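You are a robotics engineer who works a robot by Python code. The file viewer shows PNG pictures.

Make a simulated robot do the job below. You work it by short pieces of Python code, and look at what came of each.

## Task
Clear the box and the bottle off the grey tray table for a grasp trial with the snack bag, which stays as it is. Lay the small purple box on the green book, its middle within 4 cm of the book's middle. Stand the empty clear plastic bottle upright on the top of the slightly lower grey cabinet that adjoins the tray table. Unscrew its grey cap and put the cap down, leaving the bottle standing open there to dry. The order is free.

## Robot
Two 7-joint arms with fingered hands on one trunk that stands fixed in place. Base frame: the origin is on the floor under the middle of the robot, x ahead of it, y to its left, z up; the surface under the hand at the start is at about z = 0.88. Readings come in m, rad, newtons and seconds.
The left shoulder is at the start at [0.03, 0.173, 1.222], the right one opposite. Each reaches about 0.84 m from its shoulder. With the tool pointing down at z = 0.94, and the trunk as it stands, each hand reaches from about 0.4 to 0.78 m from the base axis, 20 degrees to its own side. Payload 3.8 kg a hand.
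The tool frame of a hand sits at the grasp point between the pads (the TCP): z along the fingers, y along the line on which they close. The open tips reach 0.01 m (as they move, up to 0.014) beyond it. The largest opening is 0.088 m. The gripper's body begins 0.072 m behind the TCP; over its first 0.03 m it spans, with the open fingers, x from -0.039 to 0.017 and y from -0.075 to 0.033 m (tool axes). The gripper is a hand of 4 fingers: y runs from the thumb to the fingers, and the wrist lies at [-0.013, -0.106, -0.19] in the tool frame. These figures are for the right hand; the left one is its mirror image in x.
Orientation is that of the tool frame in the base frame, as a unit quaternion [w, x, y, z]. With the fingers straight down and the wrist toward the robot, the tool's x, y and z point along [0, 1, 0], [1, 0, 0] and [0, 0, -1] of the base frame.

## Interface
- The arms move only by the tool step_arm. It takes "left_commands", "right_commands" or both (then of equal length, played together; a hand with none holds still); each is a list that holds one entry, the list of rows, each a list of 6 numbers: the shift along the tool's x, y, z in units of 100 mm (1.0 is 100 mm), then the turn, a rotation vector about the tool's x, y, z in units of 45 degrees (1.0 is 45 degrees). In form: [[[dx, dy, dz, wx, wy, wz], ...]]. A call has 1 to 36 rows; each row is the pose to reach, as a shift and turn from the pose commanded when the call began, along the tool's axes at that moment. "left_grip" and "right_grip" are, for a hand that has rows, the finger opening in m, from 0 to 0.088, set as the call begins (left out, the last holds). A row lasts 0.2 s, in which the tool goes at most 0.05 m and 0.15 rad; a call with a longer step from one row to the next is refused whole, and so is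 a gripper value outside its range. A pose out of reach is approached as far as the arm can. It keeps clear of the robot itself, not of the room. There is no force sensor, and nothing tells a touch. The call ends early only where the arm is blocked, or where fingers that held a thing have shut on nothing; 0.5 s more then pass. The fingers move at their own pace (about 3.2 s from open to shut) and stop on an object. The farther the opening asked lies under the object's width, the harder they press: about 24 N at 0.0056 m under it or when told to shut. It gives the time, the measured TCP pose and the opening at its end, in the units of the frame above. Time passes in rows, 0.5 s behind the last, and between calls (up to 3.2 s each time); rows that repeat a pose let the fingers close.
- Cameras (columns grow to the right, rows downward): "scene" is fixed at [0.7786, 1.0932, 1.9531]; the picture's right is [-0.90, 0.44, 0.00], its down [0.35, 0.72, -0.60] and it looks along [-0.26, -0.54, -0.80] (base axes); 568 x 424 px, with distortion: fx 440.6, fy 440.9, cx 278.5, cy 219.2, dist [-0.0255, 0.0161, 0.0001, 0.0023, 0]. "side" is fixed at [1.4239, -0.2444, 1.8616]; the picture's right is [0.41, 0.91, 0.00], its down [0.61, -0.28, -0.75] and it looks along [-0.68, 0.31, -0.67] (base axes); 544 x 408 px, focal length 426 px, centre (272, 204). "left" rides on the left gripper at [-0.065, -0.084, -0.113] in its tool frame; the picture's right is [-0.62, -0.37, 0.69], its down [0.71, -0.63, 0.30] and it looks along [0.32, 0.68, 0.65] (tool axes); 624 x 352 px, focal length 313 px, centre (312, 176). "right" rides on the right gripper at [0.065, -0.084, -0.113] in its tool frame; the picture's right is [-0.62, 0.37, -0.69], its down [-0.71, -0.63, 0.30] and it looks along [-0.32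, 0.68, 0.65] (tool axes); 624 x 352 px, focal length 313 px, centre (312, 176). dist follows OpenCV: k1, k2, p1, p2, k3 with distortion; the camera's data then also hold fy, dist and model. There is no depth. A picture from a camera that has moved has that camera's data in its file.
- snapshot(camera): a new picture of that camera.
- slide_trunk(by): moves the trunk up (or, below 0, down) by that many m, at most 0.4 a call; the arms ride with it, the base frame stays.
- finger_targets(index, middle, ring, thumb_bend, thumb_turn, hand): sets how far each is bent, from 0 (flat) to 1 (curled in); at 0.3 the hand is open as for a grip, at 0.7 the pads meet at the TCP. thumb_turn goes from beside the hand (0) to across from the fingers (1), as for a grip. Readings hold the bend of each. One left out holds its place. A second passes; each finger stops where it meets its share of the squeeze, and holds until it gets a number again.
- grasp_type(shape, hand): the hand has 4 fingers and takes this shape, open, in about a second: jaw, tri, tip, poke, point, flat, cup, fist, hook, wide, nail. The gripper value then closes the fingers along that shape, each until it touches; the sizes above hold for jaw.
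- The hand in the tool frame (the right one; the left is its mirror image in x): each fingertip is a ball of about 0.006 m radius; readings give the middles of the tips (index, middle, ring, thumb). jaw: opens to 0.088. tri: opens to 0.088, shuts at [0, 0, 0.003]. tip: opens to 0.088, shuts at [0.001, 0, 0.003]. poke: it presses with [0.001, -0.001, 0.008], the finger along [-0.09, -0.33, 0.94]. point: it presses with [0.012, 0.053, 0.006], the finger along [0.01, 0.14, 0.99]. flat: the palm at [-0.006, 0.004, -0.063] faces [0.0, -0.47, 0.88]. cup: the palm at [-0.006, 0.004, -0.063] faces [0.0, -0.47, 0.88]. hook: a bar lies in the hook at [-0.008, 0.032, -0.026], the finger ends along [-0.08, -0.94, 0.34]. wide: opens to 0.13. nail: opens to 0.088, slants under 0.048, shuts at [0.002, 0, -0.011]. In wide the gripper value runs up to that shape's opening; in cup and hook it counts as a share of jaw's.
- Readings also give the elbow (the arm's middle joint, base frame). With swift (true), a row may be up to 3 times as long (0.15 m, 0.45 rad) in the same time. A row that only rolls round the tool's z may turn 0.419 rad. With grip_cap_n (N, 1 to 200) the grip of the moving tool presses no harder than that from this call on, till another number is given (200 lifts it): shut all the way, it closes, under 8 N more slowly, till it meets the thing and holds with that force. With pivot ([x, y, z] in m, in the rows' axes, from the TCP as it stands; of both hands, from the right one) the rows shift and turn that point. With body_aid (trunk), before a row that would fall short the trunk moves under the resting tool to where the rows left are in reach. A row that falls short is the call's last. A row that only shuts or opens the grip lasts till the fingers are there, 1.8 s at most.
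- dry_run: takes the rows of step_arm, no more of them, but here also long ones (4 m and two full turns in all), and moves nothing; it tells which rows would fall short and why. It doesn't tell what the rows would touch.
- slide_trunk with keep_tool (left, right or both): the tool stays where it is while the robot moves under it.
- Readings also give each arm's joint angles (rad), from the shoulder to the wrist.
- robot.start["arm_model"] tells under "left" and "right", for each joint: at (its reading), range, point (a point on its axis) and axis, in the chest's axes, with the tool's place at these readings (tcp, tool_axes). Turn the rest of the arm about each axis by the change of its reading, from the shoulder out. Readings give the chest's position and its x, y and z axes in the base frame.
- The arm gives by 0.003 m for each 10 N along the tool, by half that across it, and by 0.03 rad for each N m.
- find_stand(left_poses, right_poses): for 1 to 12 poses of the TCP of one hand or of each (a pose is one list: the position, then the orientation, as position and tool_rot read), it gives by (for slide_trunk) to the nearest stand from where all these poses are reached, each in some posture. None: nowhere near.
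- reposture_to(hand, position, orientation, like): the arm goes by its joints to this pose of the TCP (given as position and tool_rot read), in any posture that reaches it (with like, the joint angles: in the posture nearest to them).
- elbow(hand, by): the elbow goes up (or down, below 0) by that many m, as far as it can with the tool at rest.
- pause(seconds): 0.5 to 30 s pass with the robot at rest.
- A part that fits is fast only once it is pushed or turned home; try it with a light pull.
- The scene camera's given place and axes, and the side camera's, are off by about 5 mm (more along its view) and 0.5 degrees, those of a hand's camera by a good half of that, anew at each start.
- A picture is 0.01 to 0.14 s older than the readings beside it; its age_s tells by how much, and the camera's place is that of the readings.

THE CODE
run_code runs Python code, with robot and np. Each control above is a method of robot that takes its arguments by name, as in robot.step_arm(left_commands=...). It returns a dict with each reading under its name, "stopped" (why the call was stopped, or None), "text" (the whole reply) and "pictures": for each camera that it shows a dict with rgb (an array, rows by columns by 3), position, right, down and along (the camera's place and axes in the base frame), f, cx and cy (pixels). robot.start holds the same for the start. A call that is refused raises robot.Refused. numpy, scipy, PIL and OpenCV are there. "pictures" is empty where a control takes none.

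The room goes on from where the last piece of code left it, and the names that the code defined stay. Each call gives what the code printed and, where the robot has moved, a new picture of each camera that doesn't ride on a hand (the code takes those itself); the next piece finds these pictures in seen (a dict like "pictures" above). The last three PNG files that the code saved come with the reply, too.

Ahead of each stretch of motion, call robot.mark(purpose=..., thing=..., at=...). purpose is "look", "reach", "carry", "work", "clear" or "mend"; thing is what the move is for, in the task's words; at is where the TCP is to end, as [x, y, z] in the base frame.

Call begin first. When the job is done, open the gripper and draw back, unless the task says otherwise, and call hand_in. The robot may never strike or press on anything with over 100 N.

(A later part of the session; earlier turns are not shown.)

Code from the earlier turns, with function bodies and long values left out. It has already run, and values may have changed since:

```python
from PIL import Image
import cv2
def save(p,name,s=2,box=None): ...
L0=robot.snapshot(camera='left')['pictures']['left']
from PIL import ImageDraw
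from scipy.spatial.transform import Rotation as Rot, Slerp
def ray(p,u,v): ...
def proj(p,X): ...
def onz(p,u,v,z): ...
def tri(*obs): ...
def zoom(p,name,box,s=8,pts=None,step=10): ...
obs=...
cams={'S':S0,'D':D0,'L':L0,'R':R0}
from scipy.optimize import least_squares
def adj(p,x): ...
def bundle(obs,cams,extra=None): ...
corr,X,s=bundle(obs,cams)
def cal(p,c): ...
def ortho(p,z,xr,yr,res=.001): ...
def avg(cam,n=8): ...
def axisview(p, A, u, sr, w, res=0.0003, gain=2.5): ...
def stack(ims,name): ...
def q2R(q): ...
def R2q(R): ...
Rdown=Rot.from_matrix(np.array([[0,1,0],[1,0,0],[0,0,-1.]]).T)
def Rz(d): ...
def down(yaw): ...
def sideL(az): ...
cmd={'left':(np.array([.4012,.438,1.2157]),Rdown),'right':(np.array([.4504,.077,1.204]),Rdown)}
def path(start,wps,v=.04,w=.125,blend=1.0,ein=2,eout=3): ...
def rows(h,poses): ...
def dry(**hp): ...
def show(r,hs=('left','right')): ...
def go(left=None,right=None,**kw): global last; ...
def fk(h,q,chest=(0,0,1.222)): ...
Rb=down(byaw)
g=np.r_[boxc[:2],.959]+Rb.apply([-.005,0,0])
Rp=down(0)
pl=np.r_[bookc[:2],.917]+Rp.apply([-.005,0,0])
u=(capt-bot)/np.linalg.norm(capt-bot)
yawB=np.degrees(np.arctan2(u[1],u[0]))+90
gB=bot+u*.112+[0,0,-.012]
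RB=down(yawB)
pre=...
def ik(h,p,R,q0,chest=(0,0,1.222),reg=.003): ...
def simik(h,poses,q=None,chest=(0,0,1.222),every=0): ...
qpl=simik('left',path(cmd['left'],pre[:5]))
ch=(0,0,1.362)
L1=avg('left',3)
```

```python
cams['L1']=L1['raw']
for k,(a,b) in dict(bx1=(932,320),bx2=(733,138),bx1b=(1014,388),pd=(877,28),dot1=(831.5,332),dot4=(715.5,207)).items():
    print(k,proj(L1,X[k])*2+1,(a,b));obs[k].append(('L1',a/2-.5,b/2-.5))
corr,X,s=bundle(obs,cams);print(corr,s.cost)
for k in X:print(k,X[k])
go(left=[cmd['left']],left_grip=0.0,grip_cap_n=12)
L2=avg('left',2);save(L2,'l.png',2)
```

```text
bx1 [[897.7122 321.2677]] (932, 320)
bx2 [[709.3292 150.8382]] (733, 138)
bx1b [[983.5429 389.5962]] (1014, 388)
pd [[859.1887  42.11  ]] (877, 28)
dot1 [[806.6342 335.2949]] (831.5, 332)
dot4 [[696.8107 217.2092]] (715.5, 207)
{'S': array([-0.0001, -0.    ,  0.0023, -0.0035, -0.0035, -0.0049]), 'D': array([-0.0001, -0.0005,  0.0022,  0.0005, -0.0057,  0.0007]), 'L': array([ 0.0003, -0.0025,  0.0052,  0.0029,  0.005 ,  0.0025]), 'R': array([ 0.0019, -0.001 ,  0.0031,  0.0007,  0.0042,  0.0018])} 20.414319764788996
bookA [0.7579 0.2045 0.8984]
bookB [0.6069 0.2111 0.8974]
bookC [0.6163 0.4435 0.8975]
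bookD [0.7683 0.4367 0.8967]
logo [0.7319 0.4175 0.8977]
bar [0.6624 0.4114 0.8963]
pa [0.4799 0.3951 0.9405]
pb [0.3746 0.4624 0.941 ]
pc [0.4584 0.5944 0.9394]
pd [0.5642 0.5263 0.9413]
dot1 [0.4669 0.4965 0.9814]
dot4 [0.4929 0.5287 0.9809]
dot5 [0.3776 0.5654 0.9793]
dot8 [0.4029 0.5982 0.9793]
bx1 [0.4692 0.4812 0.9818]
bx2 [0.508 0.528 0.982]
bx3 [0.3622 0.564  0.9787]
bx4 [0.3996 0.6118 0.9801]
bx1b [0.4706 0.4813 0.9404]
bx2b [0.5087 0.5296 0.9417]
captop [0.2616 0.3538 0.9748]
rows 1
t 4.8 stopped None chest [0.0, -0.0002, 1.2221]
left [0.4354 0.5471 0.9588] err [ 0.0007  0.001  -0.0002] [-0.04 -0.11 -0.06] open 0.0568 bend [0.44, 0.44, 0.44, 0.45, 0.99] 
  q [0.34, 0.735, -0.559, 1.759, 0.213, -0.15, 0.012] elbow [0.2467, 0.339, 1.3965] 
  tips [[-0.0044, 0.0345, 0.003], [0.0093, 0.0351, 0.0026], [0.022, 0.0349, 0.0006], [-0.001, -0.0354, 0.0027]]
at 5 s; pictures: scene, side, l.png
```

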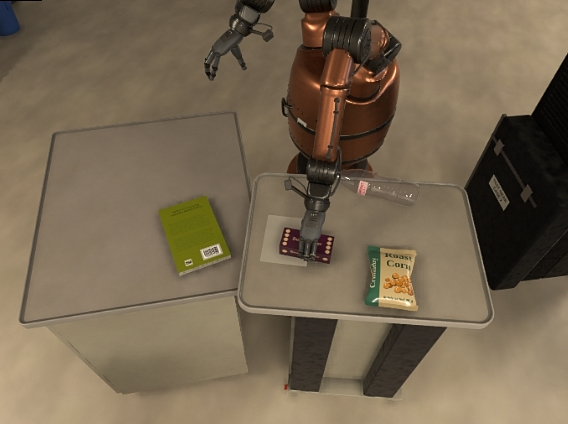

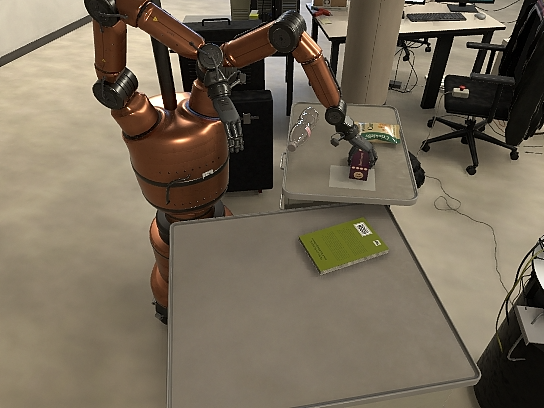

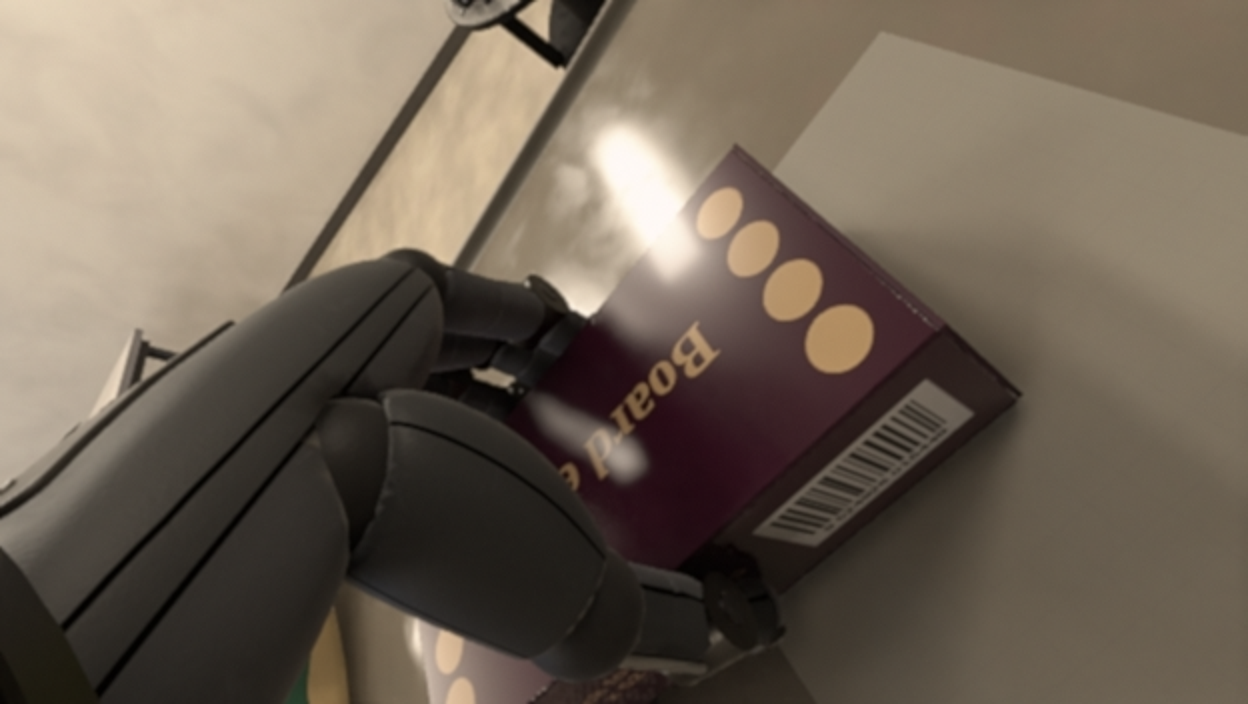

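```python
bookc=np.mean([X['book'+k] for k in 'ABCD'],0)
Rp=down(-2.3);pl=np.r_[bookc[:2],.9158]
robot.mark(purpose='carry',thing='small purple box',at=pl.tolist())
p=path(cmd['left'],[(g+[0,0,.075],Rb),(pl+[0,0,.09],Rp),(pl,Rp)],v=.035,blend=.8,eout=4)
go(left=p)
L3=avg('left',2);save(L3,'l.png',2)
```

```text
rows 17
t 8.8 stopped None chest [0.0, -0.0004, 1.2221]
left [0.688  0.3237 0.9154] err [ 0.0007 -0.0002 -0.0004] [-0.16  0.    0.52] open 0.0556 bend [0.45, 0.44, 0.44, 0.46, 0.99] 
  q [0.326, 1.227, -0.038, 0.902, -0.024, 0.302, -0.457] elbow [0.3276, 0.2972, 1.2597] 
  tips [[-0.0048, 0.0338, 0.0034], [0.0093, 0.0351, 0.0026], [0.022, 0.0349, 0.0006], [-0.0001, -0.0357, 0.001]]
at 9 s; pictures: scene, side, l.png
```

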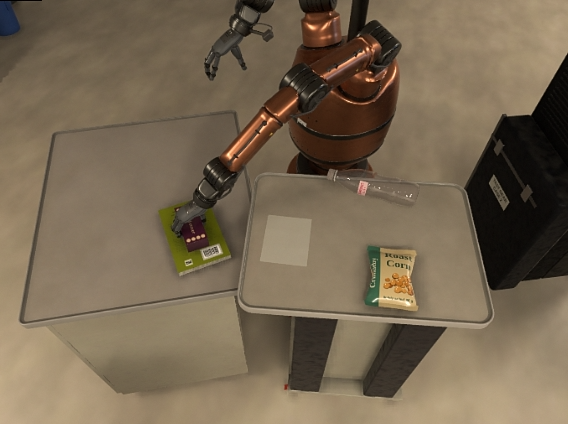

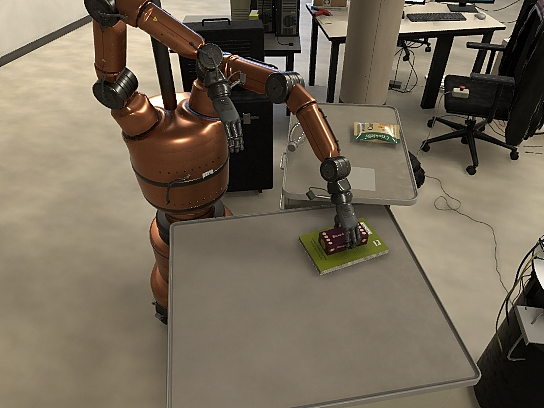

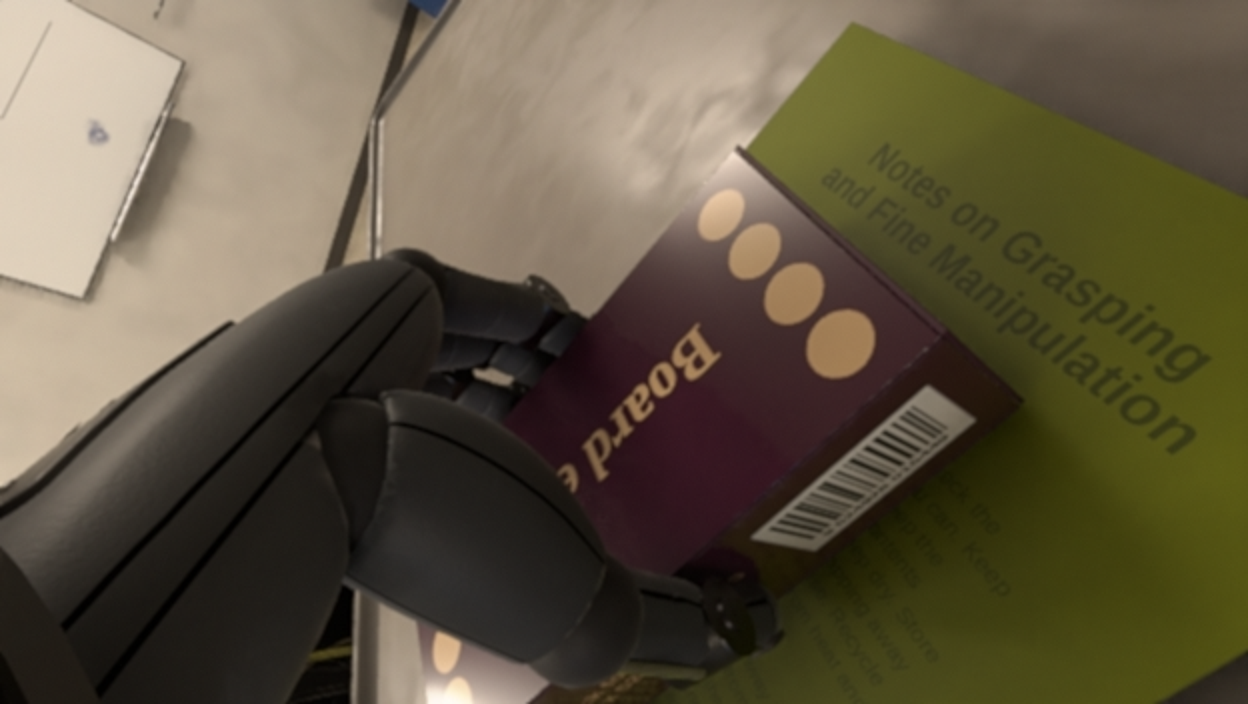

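```python
robot.mark(purpose='clear',thing='small purple box',at=(pl+[0,0,.15]).tolist())
go(left=[cmd['left']],left_grip=0.088)
L4=avg('left',2);save(L4,'l.png',2)
r=robot.slide_trunk(by=.15);last=r
for h in cmd: cmd[h]=(cmd[h][0]+[0,0,.15],cmd[h][1])
show(r)
L5=avg('left',2);save(L5,'l2.png',2)
```

```text
rows 1
t 10.2 stopped None chest [0.0001, -0.0003, 1.2221]
left [0.6882 0.3238 0.9149] err [ 0.0009 -0.0001 -0.0009] [-0.16  0.    0.52] open 0.0871 bend [0.31, 0.3, 0.3, 0.3, 0.97] 
  q [0.326, 1.229, -0.04, 0.901, -0.024, 0.302, -0.459] elbow [0.3292, 0.2934, 1.2556] 
  tips [[-0.0058, 0.0481, 0.0029], [0.0089, 0.0505, 0.0038], [0.0231, 0.05, 0.0002], [-0.0001, -0.0507, 0.0011]]
t 12.6 stopped None chest [0.001, 0.0009, 1.3718]
left [0.6886 0.3242 1.0638] err [ 0.0013  0.0003 -0.002 ] [-0.16  0.    0.52] open 0.0874 bend [0.31, 0.3, 0.3, 0.29, 0.97] 
  q [0.319, 1.23, -0.058, 0.897, 0.017, 0.305, -0.485] elbow [0.3271, 0.2925, 1.4069] 
  tips [[-0.0053, 0.0492, 0.0036], [0.0089, 0.0505, 0.0038], [0.0231, 0.05, 0.0002], [-0.0001, -0.0507, 0.0011]]
right [0.4506 0.0782 1.352 ] err [ 0.0002  0.0012 -0.002 ] [0.08 0.24 0.08] open 0.0877 bend [0.3, 0.3, 0.3, 0.3, 0.97] 
  q [-0.784, 0.508, -0.066, 1.85, -1.021, 0.747, 1.381] elbow [0.1664, -0.1412, 1.6636] 
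  tips [[0.0044, 0.0496, 0.0024], [-0.0095, 0.0504, 0.0028], [-0.0226, 0.0489, 0.0], [0.0007, -0.0495, 0.0001]]
at 13 s; pictures: scene, side, l.png, l2.png
```

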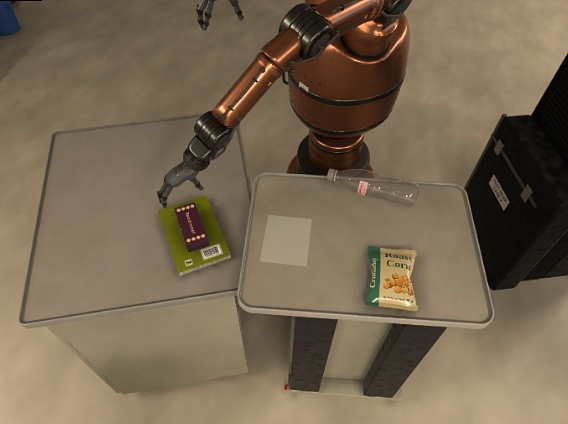

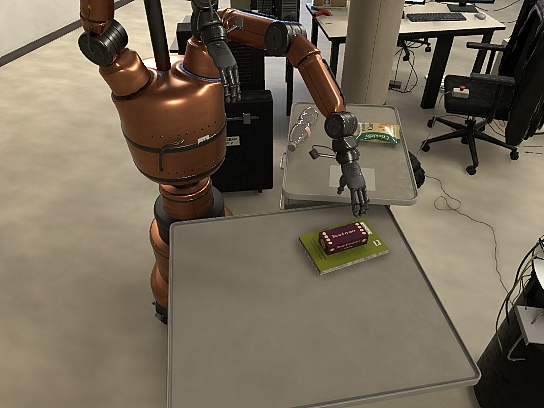

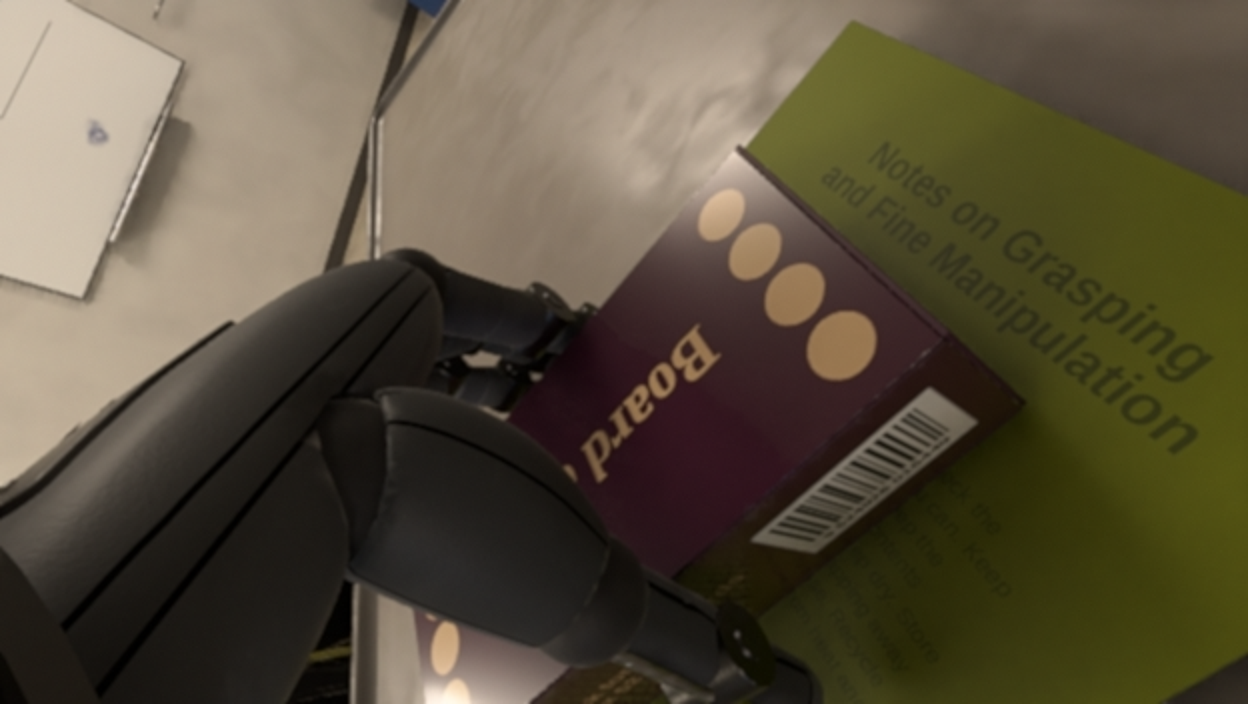

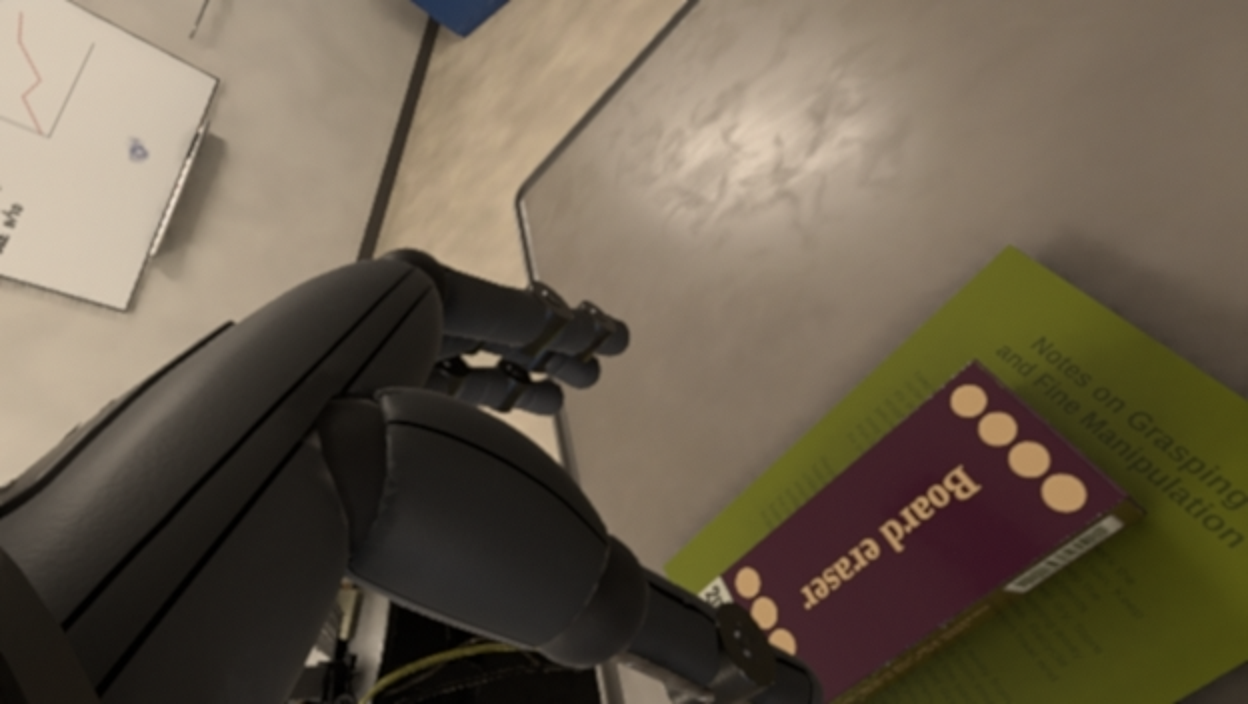

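```python
S1=avg('scene',10);D1=avg('side',10);R1=avg('right',3)
zoom(S1,'a.png',(160,195,225,260),14);zoom(D1,'b.png',(305,215,380,265),14);save(R1,'r.png',2)
```

```text
at 13 s; pictures: a.png, b.png, r.png
```

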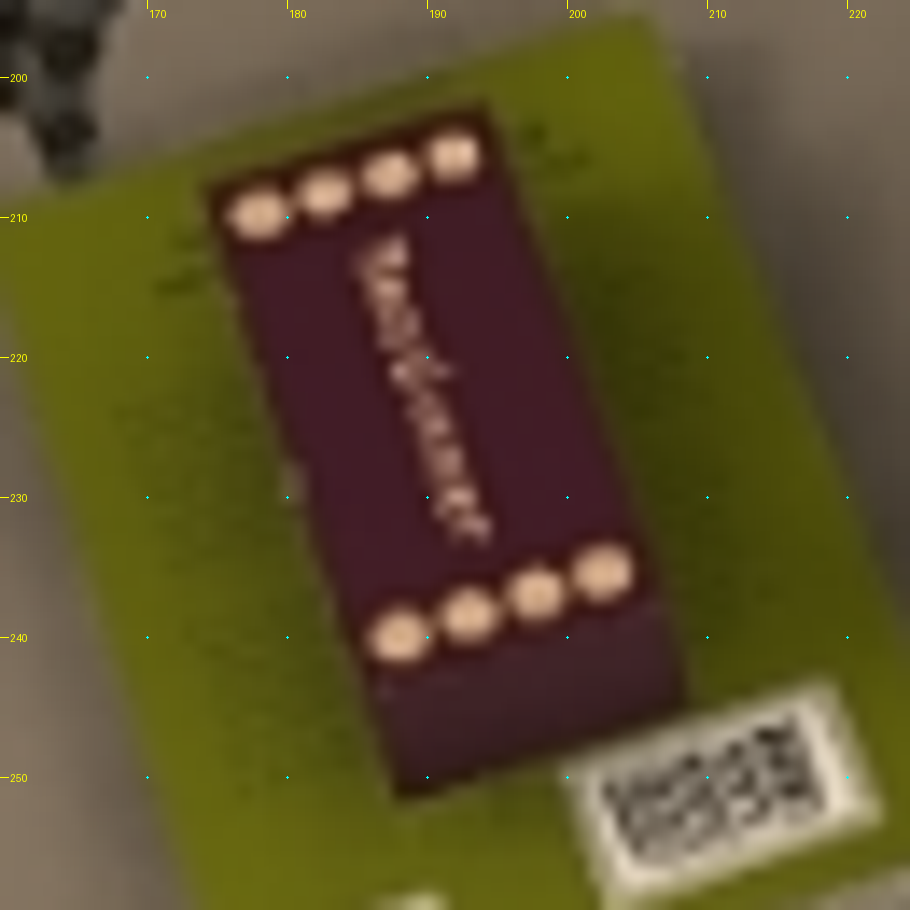

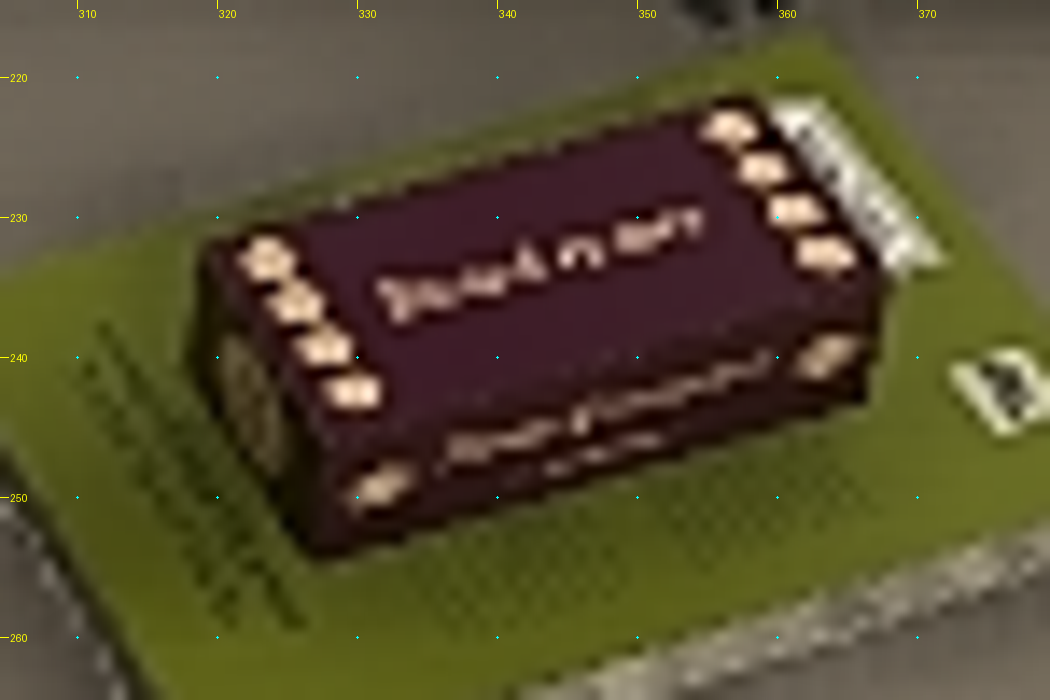

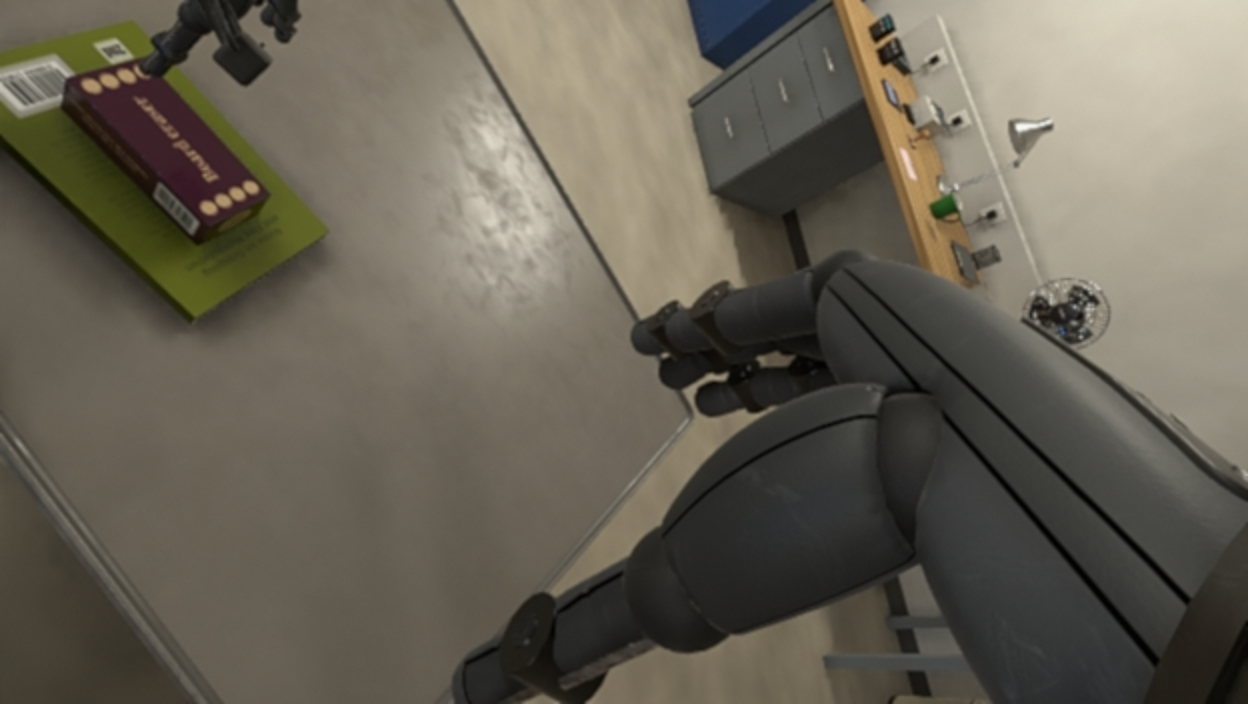

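```python
cams.update(L4=L4['raw'],L5=L5['raw'],R1=R1['raw'])
def h2(c,a,b): return (c,a/2-.5,b/2-.5)
obs['e1']=[('S',191.8,205.5),('D',323.6,233),h2('L4',841.5,345.5),h2('L5',1064,492.5),h2('R1',208,207.5)]
obs['e4']=[('S',178,209.8),('D',329.7,242.4),h2('L4',721,214.5),h2('L5',968.5,400.5),h2('R1',251,187.5)]
obs['e5']=[('S',202.5,235.3),('D',356.7,223.6),h2('R1',90.5,86.5)]
obs['e8']=[('S',188,239.9),('D',363.3,232.6),h2('L5',747.5,582)]
obs['bookA']+=[h2('L4',853,20),h2('L5',1010,244),h2('R1',328,230)]
obs['bookB']+=[h2('R1',193,317)];obs['logo']+=[h2('R1',113,50.5)]
obs['cab3']=[('S',21,322),('D',479.5,376),h2('L',603,80),h2('L5',518,198),h2('L4',373,119)]
def bundle(obs,cams,extra=None):
    names=list(obs);ids='SDLR';hv=[c for c in cams if c[0] in 'LR'];o=24+6*len(hv)
    X0=np.array([tri(*[(cams[c],u,v) for c,u,v in obs[k]])[0] for k in names])
    by={c:[(i,u+.5,v+.5) for i,k in enumerate(names) for cc,u,v in obs[k] if cc==c] for c in cams};by={c:np.array(b) for c,b in by.items() if b}
    def f(x):
        cs={c:adj(p,x[6*ids.index(c[0]):][:6]+(x[24+6*hv.index(c):][:6] if c in hv else 0)) for c,p in cams.items()};X=x[o:].reshape(-1,3);r=[]
        for c,b in by.items(): r+=list(((proj(cs[c],X[b[:,0].astype(int)])-b[:,1:])/.4).ravel())
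        for i,s in enumerate([1,1,.55,.55]): r+=list(x[6*i:6*i+6]/(s*np.array([.004,.004,.007,.007,.007,.007])))
        for i in range(len(hv)): r+=list(x[24+6*i:][:6]/np.array([.0006]*3+[.002]*3))
        if extra: r+=extra(cs,dict(zip(names,X)))
        return np.array(r)
    s=least_squares(f,np.r_[np.zeros(o),X0.ravel()],loss='soft_l1',f_scale=2)
    return {c:s.x[6*i:6*i+6] for i,c in enumerate(ids)},dict(zip(names,s.x[o:].reshape(-1,3))),s
def extra(cs,X):
    r=[]
    for grp in (['bookA','bookB','bookC','bookD','logo','bar'],['pa','pb','pc','pd'],['dot1','dot4','dot5','dot8'],['e1','e4','e5','e8']):
        z=np.array([X[k][2] for k in grp]);r+=list((z-z.mean())/.0003)
    r.append((np.mean([X[k][0] for k in ('e1','e4','e5','e8')])-.6873)/.001)
    return r
corr,X,s=bundle(obs,cams,extra);print(corr,s.cost)
for k in X:print(k,X[k])
S1=cal(S1['raw'],'S');D1=cal(D1['raw'],'D')
capt=X['captop'].copy();capt[2]=.9765;bot=capt-u*.263
a,n1=axisview(S1,bot,u,(-.04,.3),.06);b,n2=axisview(D1,bot,u,(-.04,.3),.06);print(n1,n2)
stack([a,b],'a.png')
```

```text
{'S': array([-0.0008,  0.0015,  0.0052, -0.0023, -0.003 , -0.0094]), 'D': array([ 0.0004,  0.0025,  0.0081,  0.0036, -0.0043, -0.0002]), 'L': array([-0.0001, -0.0039,  0.0052,  0.0002,  0.0014,  0.005 ]), 'R': array([ 0.002 , -0.0018,  0.0007, -0.    ,  0.0013,  0.0005])} 30.220915841838345
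bookA [0.7576 0.2065 0.8985]
bookB [0.6062 0.2133 0.8984]
bookC [0.6163 0.4449 0.8985]
bookD [0.7676 0.4383 0.8984]
logo [0.7317 0.419  0.8985]
bar [0.6619 0.413  0.8984]
pa [0.4801 0.3964 0.9422]
pb [0.3751 0.4636 0.9423]
pc [0.4589 0.5952 0.9423]
pd [0.5642 0.5275 0.9423]
dot1 [0.4675 0.4976 0.9824]
dot4 [0.4933 0.5296 0.9823]
dot5 [0.3788 0.5661 0.9823]
dot8 [0.4039 0.5989 0.9823]
bx1 [0.4697 0.4822 0.9832]
bx2 [0.5084 0.529  0.9832]
bx3 [0.3632 0.5646 0.981 ]
bx4 [0.4003 0.6123 0.9822]
bx1b [0.4709 0.4825 0.9419]
bx2b [0.5089 0.5306 0.9434]
captop [0.2637 0.3549 0.9773]
e1 [0.6634 0.2683 0.9397]
e4 [0.7043 0.2657 0.9396]
e5 [0.6697 0.3804 0.9396]
e8 [0.7113 0.3779 0.9397]
cab3 [1.1802 0.3998 0.8844]
[ 0.5133  0.5309 -0.6743] [ 0.6394  0.6612 -0.3924]
at 13 s; pictures: a.png
```

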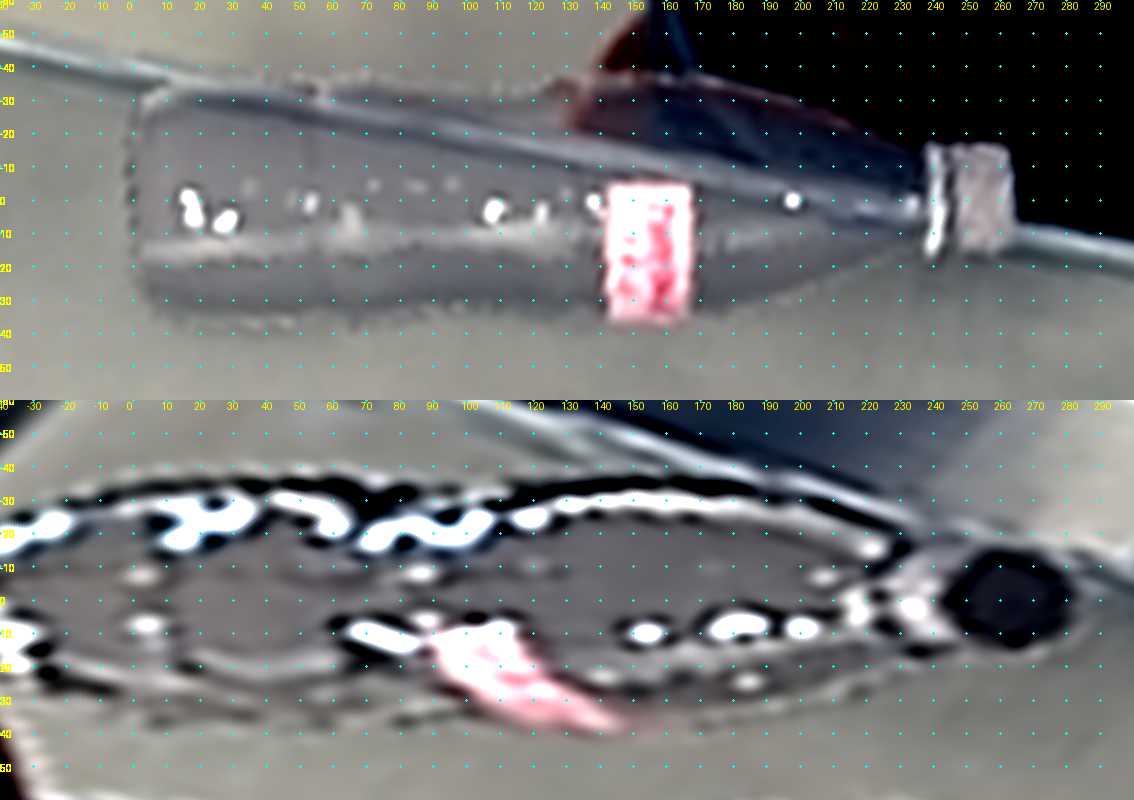

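```python
capt[2]=.9775;bot=capt-u*.263
RB=down(yawB);gB=bot+u*.112+[0,0,-.011]
for B in ([.52,.01],[.54,.03]):
  for az in (-45,-60):
    Rs=sideL(az);tc=np.r_[B,.88+.112]+Rs.apply([0,0,.011])
    Rm=Slerp([0,1],Rot.concatenate([RB,Rs]))
    W=[(gB+[0,0,.1],RB),(gB,RB),(gB+[0.0,0,.06],RB),(np.r_[.36,.31,1.12],Rm(.55)),(tc+[0,0,.09],Rs),(tc,Rs)]
    print(B,az);dry(left=W)
    simik('left',path(cmd['left'],W,blend=.2),chest=(0,0,1.372),every=6)
```

```text
[0.52, 0.01] -45
every row is in reach
left fingertips at the last pose, as now bent (base frame): [[0.565, 0.035, 0.997], [0.566, 0.036, 0.983], [0.564, 0.038, 0.969], [0.493, -0.034, 0.992]]
0 [0.675 0.327 1.066] q [ 0.32  1.18 -0.07  1.01  0.02  0.24 -0.48] e 0.000 elb [0.32 0.3  1.42] wr [0.57 0.34 1.26]
6 [0.457 0.383 1.066] q [ 0.5   0.73 -0.11  2.02  0.04 -0.42 -0.38] e 0.000 elb [0.24 0.36 1.53] wr [0.35 0.36 1.26]
12 [0.226 0.442 1.066] q [ 0.97  0.56 -0.2   2.5  -0.29 -0.84 -0.18] e 0.000 elb [0.14 0.42 1.55] wr [0.14 0.38 1.26]
18 [0.17  0.449 1.033] q [ 1.18  0.68 -0.22  2.48 -0.47 -0.98 -0.08] e 0.000 elb [0.11 0.45 1.51] wr [0.08 0.39 1.22]
24 [0.347 0.32  1.114] q [ 1.17  0.68  0.19  2.51 -0.69 -0.98  0.5 ] e 0.000 elb [0.13 0.45 1.52] wr [0.17 0.35 1.24]
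30 [0.465 0.117 1.096] q [ 0.87  1.37  0.44  2.26 -0.59 -1.41  0.43] e 0.000 elb [0.25 0.41 1.32] wr [0.26 0.17 1.13]
36 [0.528 0.002 1.002] q [ 0.63  1.9   0.47  1.55 -0.79 -1.41  0.68] e 0.000 elb [0.28 0.28 1.19] wr [0.32 0.06 0.99]
37 [0.528 0.002 0.992] q [ 0.63  1.92  0.46  1.51 -0.8  -1.41  0.7 ] e 0.000 elb [0.27 0.27 1.19] wr [0.32 0.06 0.98]
[0.52, 0.01] -60
every row is in reach
left fingertips at the last pose, as now bent (base frame): [[0.57, 0.023, 0.997], [0.571, 0.023, 0.983], [0.57, 0.026, 0.969], [0.483, -0.026, 0.992]]
0 [0.674 0.327 1.066] q [ 0.32  1.18 -0.07  1.01  0.02  0.24 -0.48] e 0.000 elb [0.32 0.3  1.42] wr [0.57 0.34 1.26]
6 [0.456 0.383 1.066] q [ 0.5   0.73 -0.11  2.02  0.04 -0.42 -0.38] e 0.000 elb [0.24 0.36 1.53] wr [0.35 0.36 1.26]
12 [0.225 0.442 1.066] q [ 0.97  0.56 -0.2   2.5  -0.3  -0.84 -0.18] e 0.000 elb [0.14 0.42 1.55] wr [0.13 0.38 1.26]
18 [0.171 0.448 1.034] q [ 1.17  0.67 -0.22  2.48 -0.48 -0.96 -0.08] e 0.000 elb [0.11 0.45 1.52] wr [0.08 0.39 1.22]
24 [0.346 0.32  1.114] q [ 1.2   0.64  0.21  2.43 -0.9  -0.79  0.64] e 0.000 elb [0.12 0.44 1.53] wr [0.18 0.37 1.24]
30 [0.464 0.116 1.096] q [ 0.92  1.27  0.42  2.21 -0.77 -1.11  0.56] e 0.000 elb [0.23 0.42 1.35] wr [0.28 0.22 1.14]
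36 [0.526 0.    1.002] q [ 0.7   1.82  0.45  1.53 -1.03 -1.15  0.83] e 0.000 elb [0.27 0.31 1.21] wr [0.34 0.11 0.99]
37 [0.526 0.    0.992] q [ 0.7   1.84  0.44  1.49 -1.05 -1.15  0.85] e 0.000 elb [0.27 0.3  1.2 ] wr [0.34 0.11 0.98]
[0.54, 0.03] -45
every row is in reach
left fingertips at the last pose, as now bent (base frame): [[0.585, 0.055, 0.997], [0.586, 0.056, 0.983], [0.584, 0.058, 0.969], [0.513, -0.014, 0.992]]
0 [0.675 0.327 1.066] q [ 0.32  1.18 -0.07  1.01  0.02  0.24 -0.48] e 0.000 elb [0.32 0.3  1.42] wr [0.57 0.34 1.26]
6 [0.458 0.383 1.066] q [ 0.5   0.74 -0.11  2.01  0.04 -0.42 -0.38] e 0.000 elb [0.24 0.36 1.53] wr [0.35 0.36 1.26]
12 [0.228 0.441 1.066] q [ 0.96  0.56 -0.19  2.5  -0.29 -0.84 -0.19] e 0.000 elb [0.14 0.42 1.55] wr [0.14 0.38 1.26]
18 [0.168 0.451 1.032] q [ 1.18  0.69 -0.22  2.48 -0.47 -0.98 -0.09] e 0.000 elb [0.11 0.45 1.51] wr [0.08 0.39 1.22]
24 [0.343 0.322 1.112] q [ 1.17  0.68  0.18  2.51 -0.69 -0.98  0.49] e 0.000 elb [0.13 0.45 1.52] wr [0.17 0.35 1.24]
30 [0.477 0.131 1.096] q [ 0.88  1.34  0.44  2.23 -0.59 -1.36  0.46] e 0.000 elb [0.25 0.41 1.33] wr [0.27 0.19 1.13]
36 [0.548 0.022 1.002] q [ 0.65  1.87  0.47  1.51 -0.8  -1.35  0.73] e 0.000 elb [0.28 0.29 1.2 ] wr [0.34 0.08 0.99]
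37 [0.548 0.022 0.992] q [ 0.64  1.89  0.46  1.47 -0.81 -1.35  0.75] e 0.000 elb [0.28 0.28 1.19] wr [0.34 0.08 0.98]
[0.54, 0.03] -60
every row is in reach
left fingertips at the last pose, as now bent (base frame): [[0.59, 0.043, 0.997], [0.591, 0.043, 0.983], [0.59, 0.046, 0.969], [0.503, -0.006, 0.992]]
0 [0.675 0.327 1.066] q [ 0.32  1.18 -0.07  1.01  0.02  0.24 -0.48] e 0.000 elb [0.32 0.3  1.42] wr [0.57 0.34 1.26]
6 [0.457 0.383 1.066] q [ 0.5   0.73 -0.11  2.02  0.04 -0.42 -0.38] e 0.000 elb [0.24 0.36 1.53] wr [0.35 0.36 1.26]
12 [0.227 0.442 1.066] q [ 0.97  0.56 -0.2   2.5  -0.29 -0.84 -0.18] e 0.000 elb [0.14 0.42 1.55] wr [0.14 0.38 1.26]
18 [0.169 0.45  1.033] q [ 1.17  0.68 -0.22  2.48 -0.48 -0.97 -0.09] e 0.000 elb [0.11 0.45 1.51] wr [0.08 0.39 1.22]
24 [0.343 0.323 1.112] q [ 1.2   0.63  0.2   2.44 -0.89 -0.79  0.63] e 0.000 elb [0.12 0.44 1.53] wr [0.18 0.38 1.24]
30 [0.475 0.13  1.096] q [ 0.93  1.24  0.42  2.17 -0.78 -1.06  0.61] e 0.000 elb [0.23 0.43 1.36] wr [0.29 0.23 1.14]
36 [0.546 0.02  1.002] q [ 0.71  1.8   0.45  1.48 -1.06 -1.1   0.91] e 0.000 elb [0.27 0.31 1.21] wr [0.36 0.13 0.99]
37 [0.546 0.02  0.992] q [ 0.7   1.82  0.45  1.43 -1.07 -1.1   0.93] e 0.000 elb [0.27 0.31 1.2 ] wr [0.36 0.13 0.98]
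at 13 s; pictures: scene, side
```

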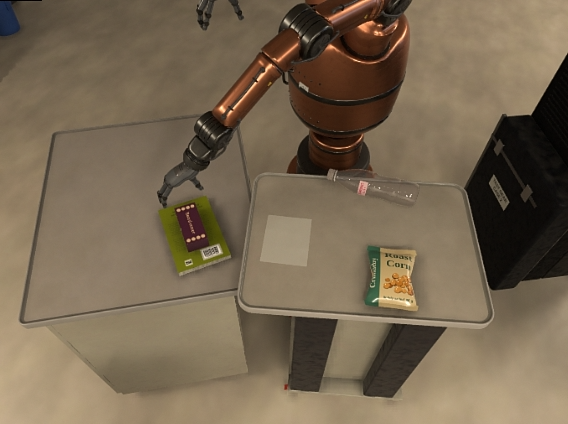

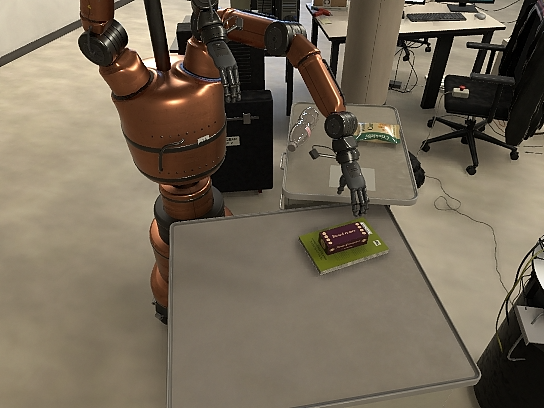

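```python
for B in ([.52,.01],[.50,-.01]):
    c=np.r_[B,1.135]
    for a0 in (-90,-120):
        print(B,a0);dry(right=[(c+[0,0,.06],down(a0)),(c,down(a0))]+[(c,down(a)) for a in range(a0+30,241,30)])
```

```text
[0.52, 0.01] -90
right hand would fall short: row 11, 12 (row 11: joint 6 at its end (1 is at the shoulder); short by 0.002 m and 0.576 rad; another posture of the arm reaches the last pose; with body_aid the robot looks for a place from which the rows are in reach)
right fingertips at the last pose, as now bent (base frame): [[0.5, -0.035, 1.133], [0.487, -0.029, 1.132], [0.475, -0.022, 1.135], [0.545, 0.053, 1.134]]
[0.52, 0.01] -120
right hand would fall short: row 12, 13 (row 12: joint 6 at its end (1 is at the shoulder); short by 0.003 m and 0.541 rad; another posture of the arm reaches the last pose; with body_aid the robot looks for a place from which the rows are in reach)
right fingertips at the last pose, as now bent (base frame): [[0.5, -0.035, 1.133], [0.487, -0.029, 1.132], [0.475, -0.022, 1.135], [0.545, 0.053, 1.134]]
[0.5, -0.01] -90
right hand would fall short: row 11 (row 11: joint 6, 7 at its end (1 is at the shoulder); short by 0.001 m and 0.052 rad; another posture of the arm reaches the last pose; with body_aid the robot looks for a place from which the rows are in reach)
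right fingertips at the last pose, as now bent (base frame): [[0.48, -0.055, 1.133], [0.467, -0.049, 1.132], [0.455, -0.042, 1.135], [0.525, 0.033, 1.134]]
[0.5, -0.01] -120
right hand would fall short: row 12 (row 12: joint 6, 7 at its end (1 is at the shoulder); short by 0.002 m and 0.052 rad; another posture of the arm reaches the last pose; with body_aid the robot looks for a place from which the rows are in reach)
right fingertips at the last pose, as now bent (base frame): [[0.48, -0.055, 1.133], [0.467, -0.049, 1.132], [0.455, -0.042, 1.135], [0.525, 0.033, 1.134]]
at 13 s; pictures: scene, side
```

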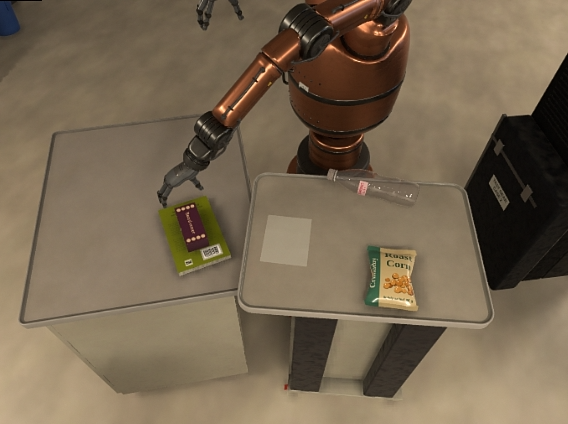

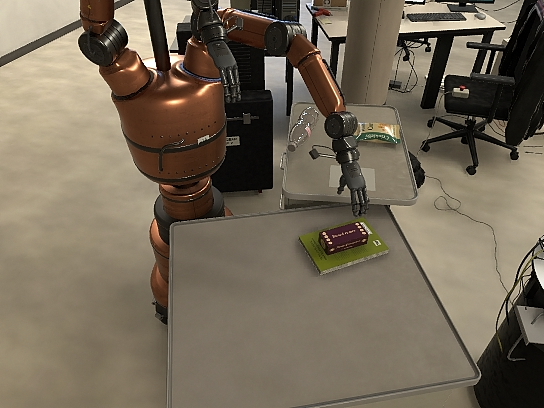

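```python
robot.mark(purpose='reach',thing='clear plastic bottle',at=gB.tolist())
cmd['left']=(cmd['left'][0]+[.0004,.0004,-.001],cmd['left'][1])
go(left=path(cmd['left'],[(gB+[0.015,-.005,.1],RB),(gB+[0,0,.06],RB)],v=.045,blend=.7))
L6=avg('left',3)
def circ(c,ax,r,n=40):
    ax=np.array(ax,float);a=np.cross(ax,[.3,.5,.8]);a/=np.linalg.norm(a);b=np.cross(ax,a);t=np.linspace(0,2*np.pi,n,endpoint=False)
    return c+r*(np.outer(np.cos(t),a)+np.outer(np.sin(t),b))
prof=[(.003,.028),(.03,.036),(.105,.0325),(.142,.036),(.168,.036),(.24,.0175),(.247,.0155),(.263,.0155)]
def over(p,pts,name,s=2,box=None):
    box=box or (0,0,p['rgb'].shape[1],p['rgb'].shape[0]);zoom(p,name,box,s,proj(p,pts),step=50 if s<4 else 10)
def bpts(b,ax): return np.vstack([circ(b+ax*s,ax,r) for s,r in prof])
over(L6,bpts(bot,u),'l.png')
```

```text
rows 16
t 16.2 stopped None chest [0.0004, 0.0005, 1.3718]
left [0.1552 0.4616 1.028 ] err [0.     0.0017 0.0015] [-0.19 -0.17  0.1 ] open 0.0874 bend [0.31, 0.3, 0.3, 0.29, 0.97] 
  q [1.14, 0.703, -0.284, 2.471, -0.457, -1.009, -0.099] elbow [0.1177, 0.4527, 1.5082] 
  tips [[-0.0053, 0.0492, 0.0036], [0.0089, 0.0505, 0.0038], [0.0231, 0.05, 0.0002], [-0.0001, -0.0507, 0.0011]]
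at 16 s; pictures: scene, side, l.png
```

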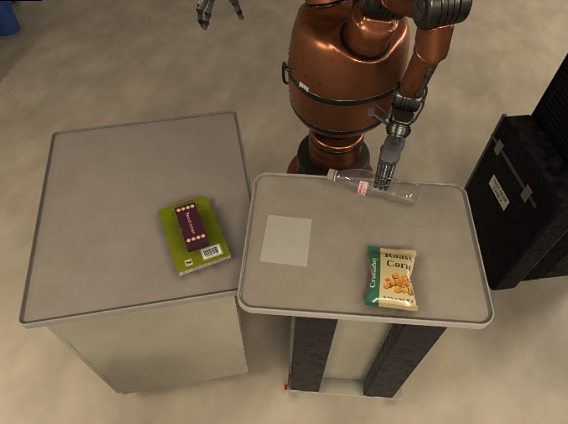

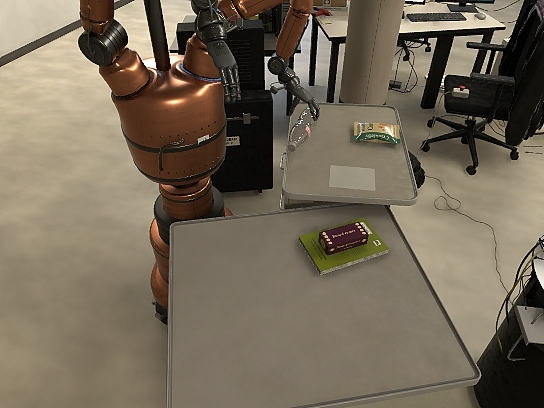

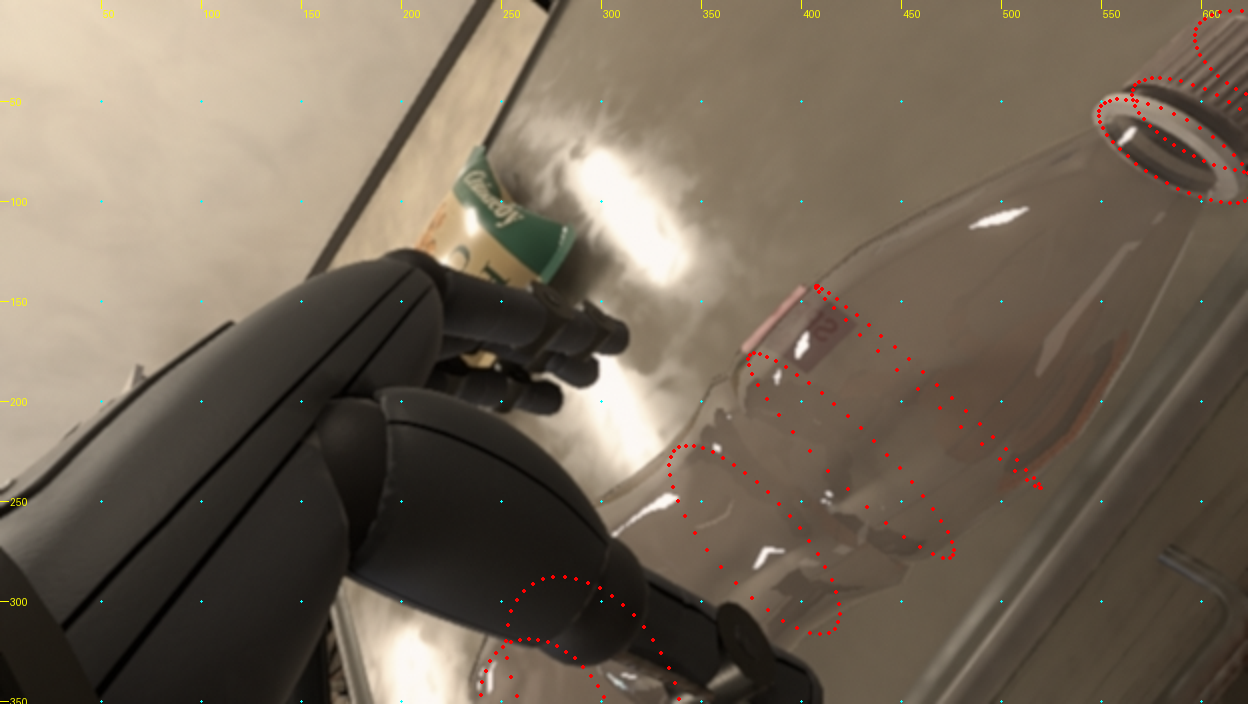

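```python
A=np.array([.1,.43,.95]);e=np.array([.868,-.497,0]);nn=np.array([.497,.868,0])
def cross_prof(p,A,name):
    ts=np.arange(-.03,.03,.0001);ss=np.arange(-.015,.015,.0005)
    G=A+ss[:,None,None]*e+ts[None,:,None]*nn
    uv=proj(p,G.reshape(-1,3)).reshape(len(ss),len(ts),2).astype(np.float32)
    a=cv2.remap(np.asarray(p['rgb']).astype(np.float32),uv[...,0],uv[...,1],cv2.INTER_CUBIC)
    a=np.clip((a-np.median(a,(0,1)))*3+128,0,255)
    im=Image.fromarray(a.astype(np.uint8)).resize((1200,150));d=ImageDraw.Draw(im)
    v=np.array(p['position'])-A
    for t in range(-30,30,5): d.line([(t+30)*20,0,(t+30)*20,20],fill='yellow');d.text(((t+30)*20+2,0),str(t),fill='yellow')
    d.text((5,130),name+' slope n/z %.2f'%(v@nn/v[2]),fill='red');return im
stack([cross_prof(L6,A+.07*e,'L6'),cross_prof(S1,A+.26*e,'S+'),cross_prof(S1,A-.12*e,'S-'),cross_prof(D1,A+.26*e,'D+'),cross_prof(D1,A-.12*e,'D-')],'a.png')
save(L6,'l.png',5,(400,130,624,352)); save(L0,'l2.png',4,(290,100,624,300))
```

```text
at 16 s; pictures: a.png, l.png, l2.png
```

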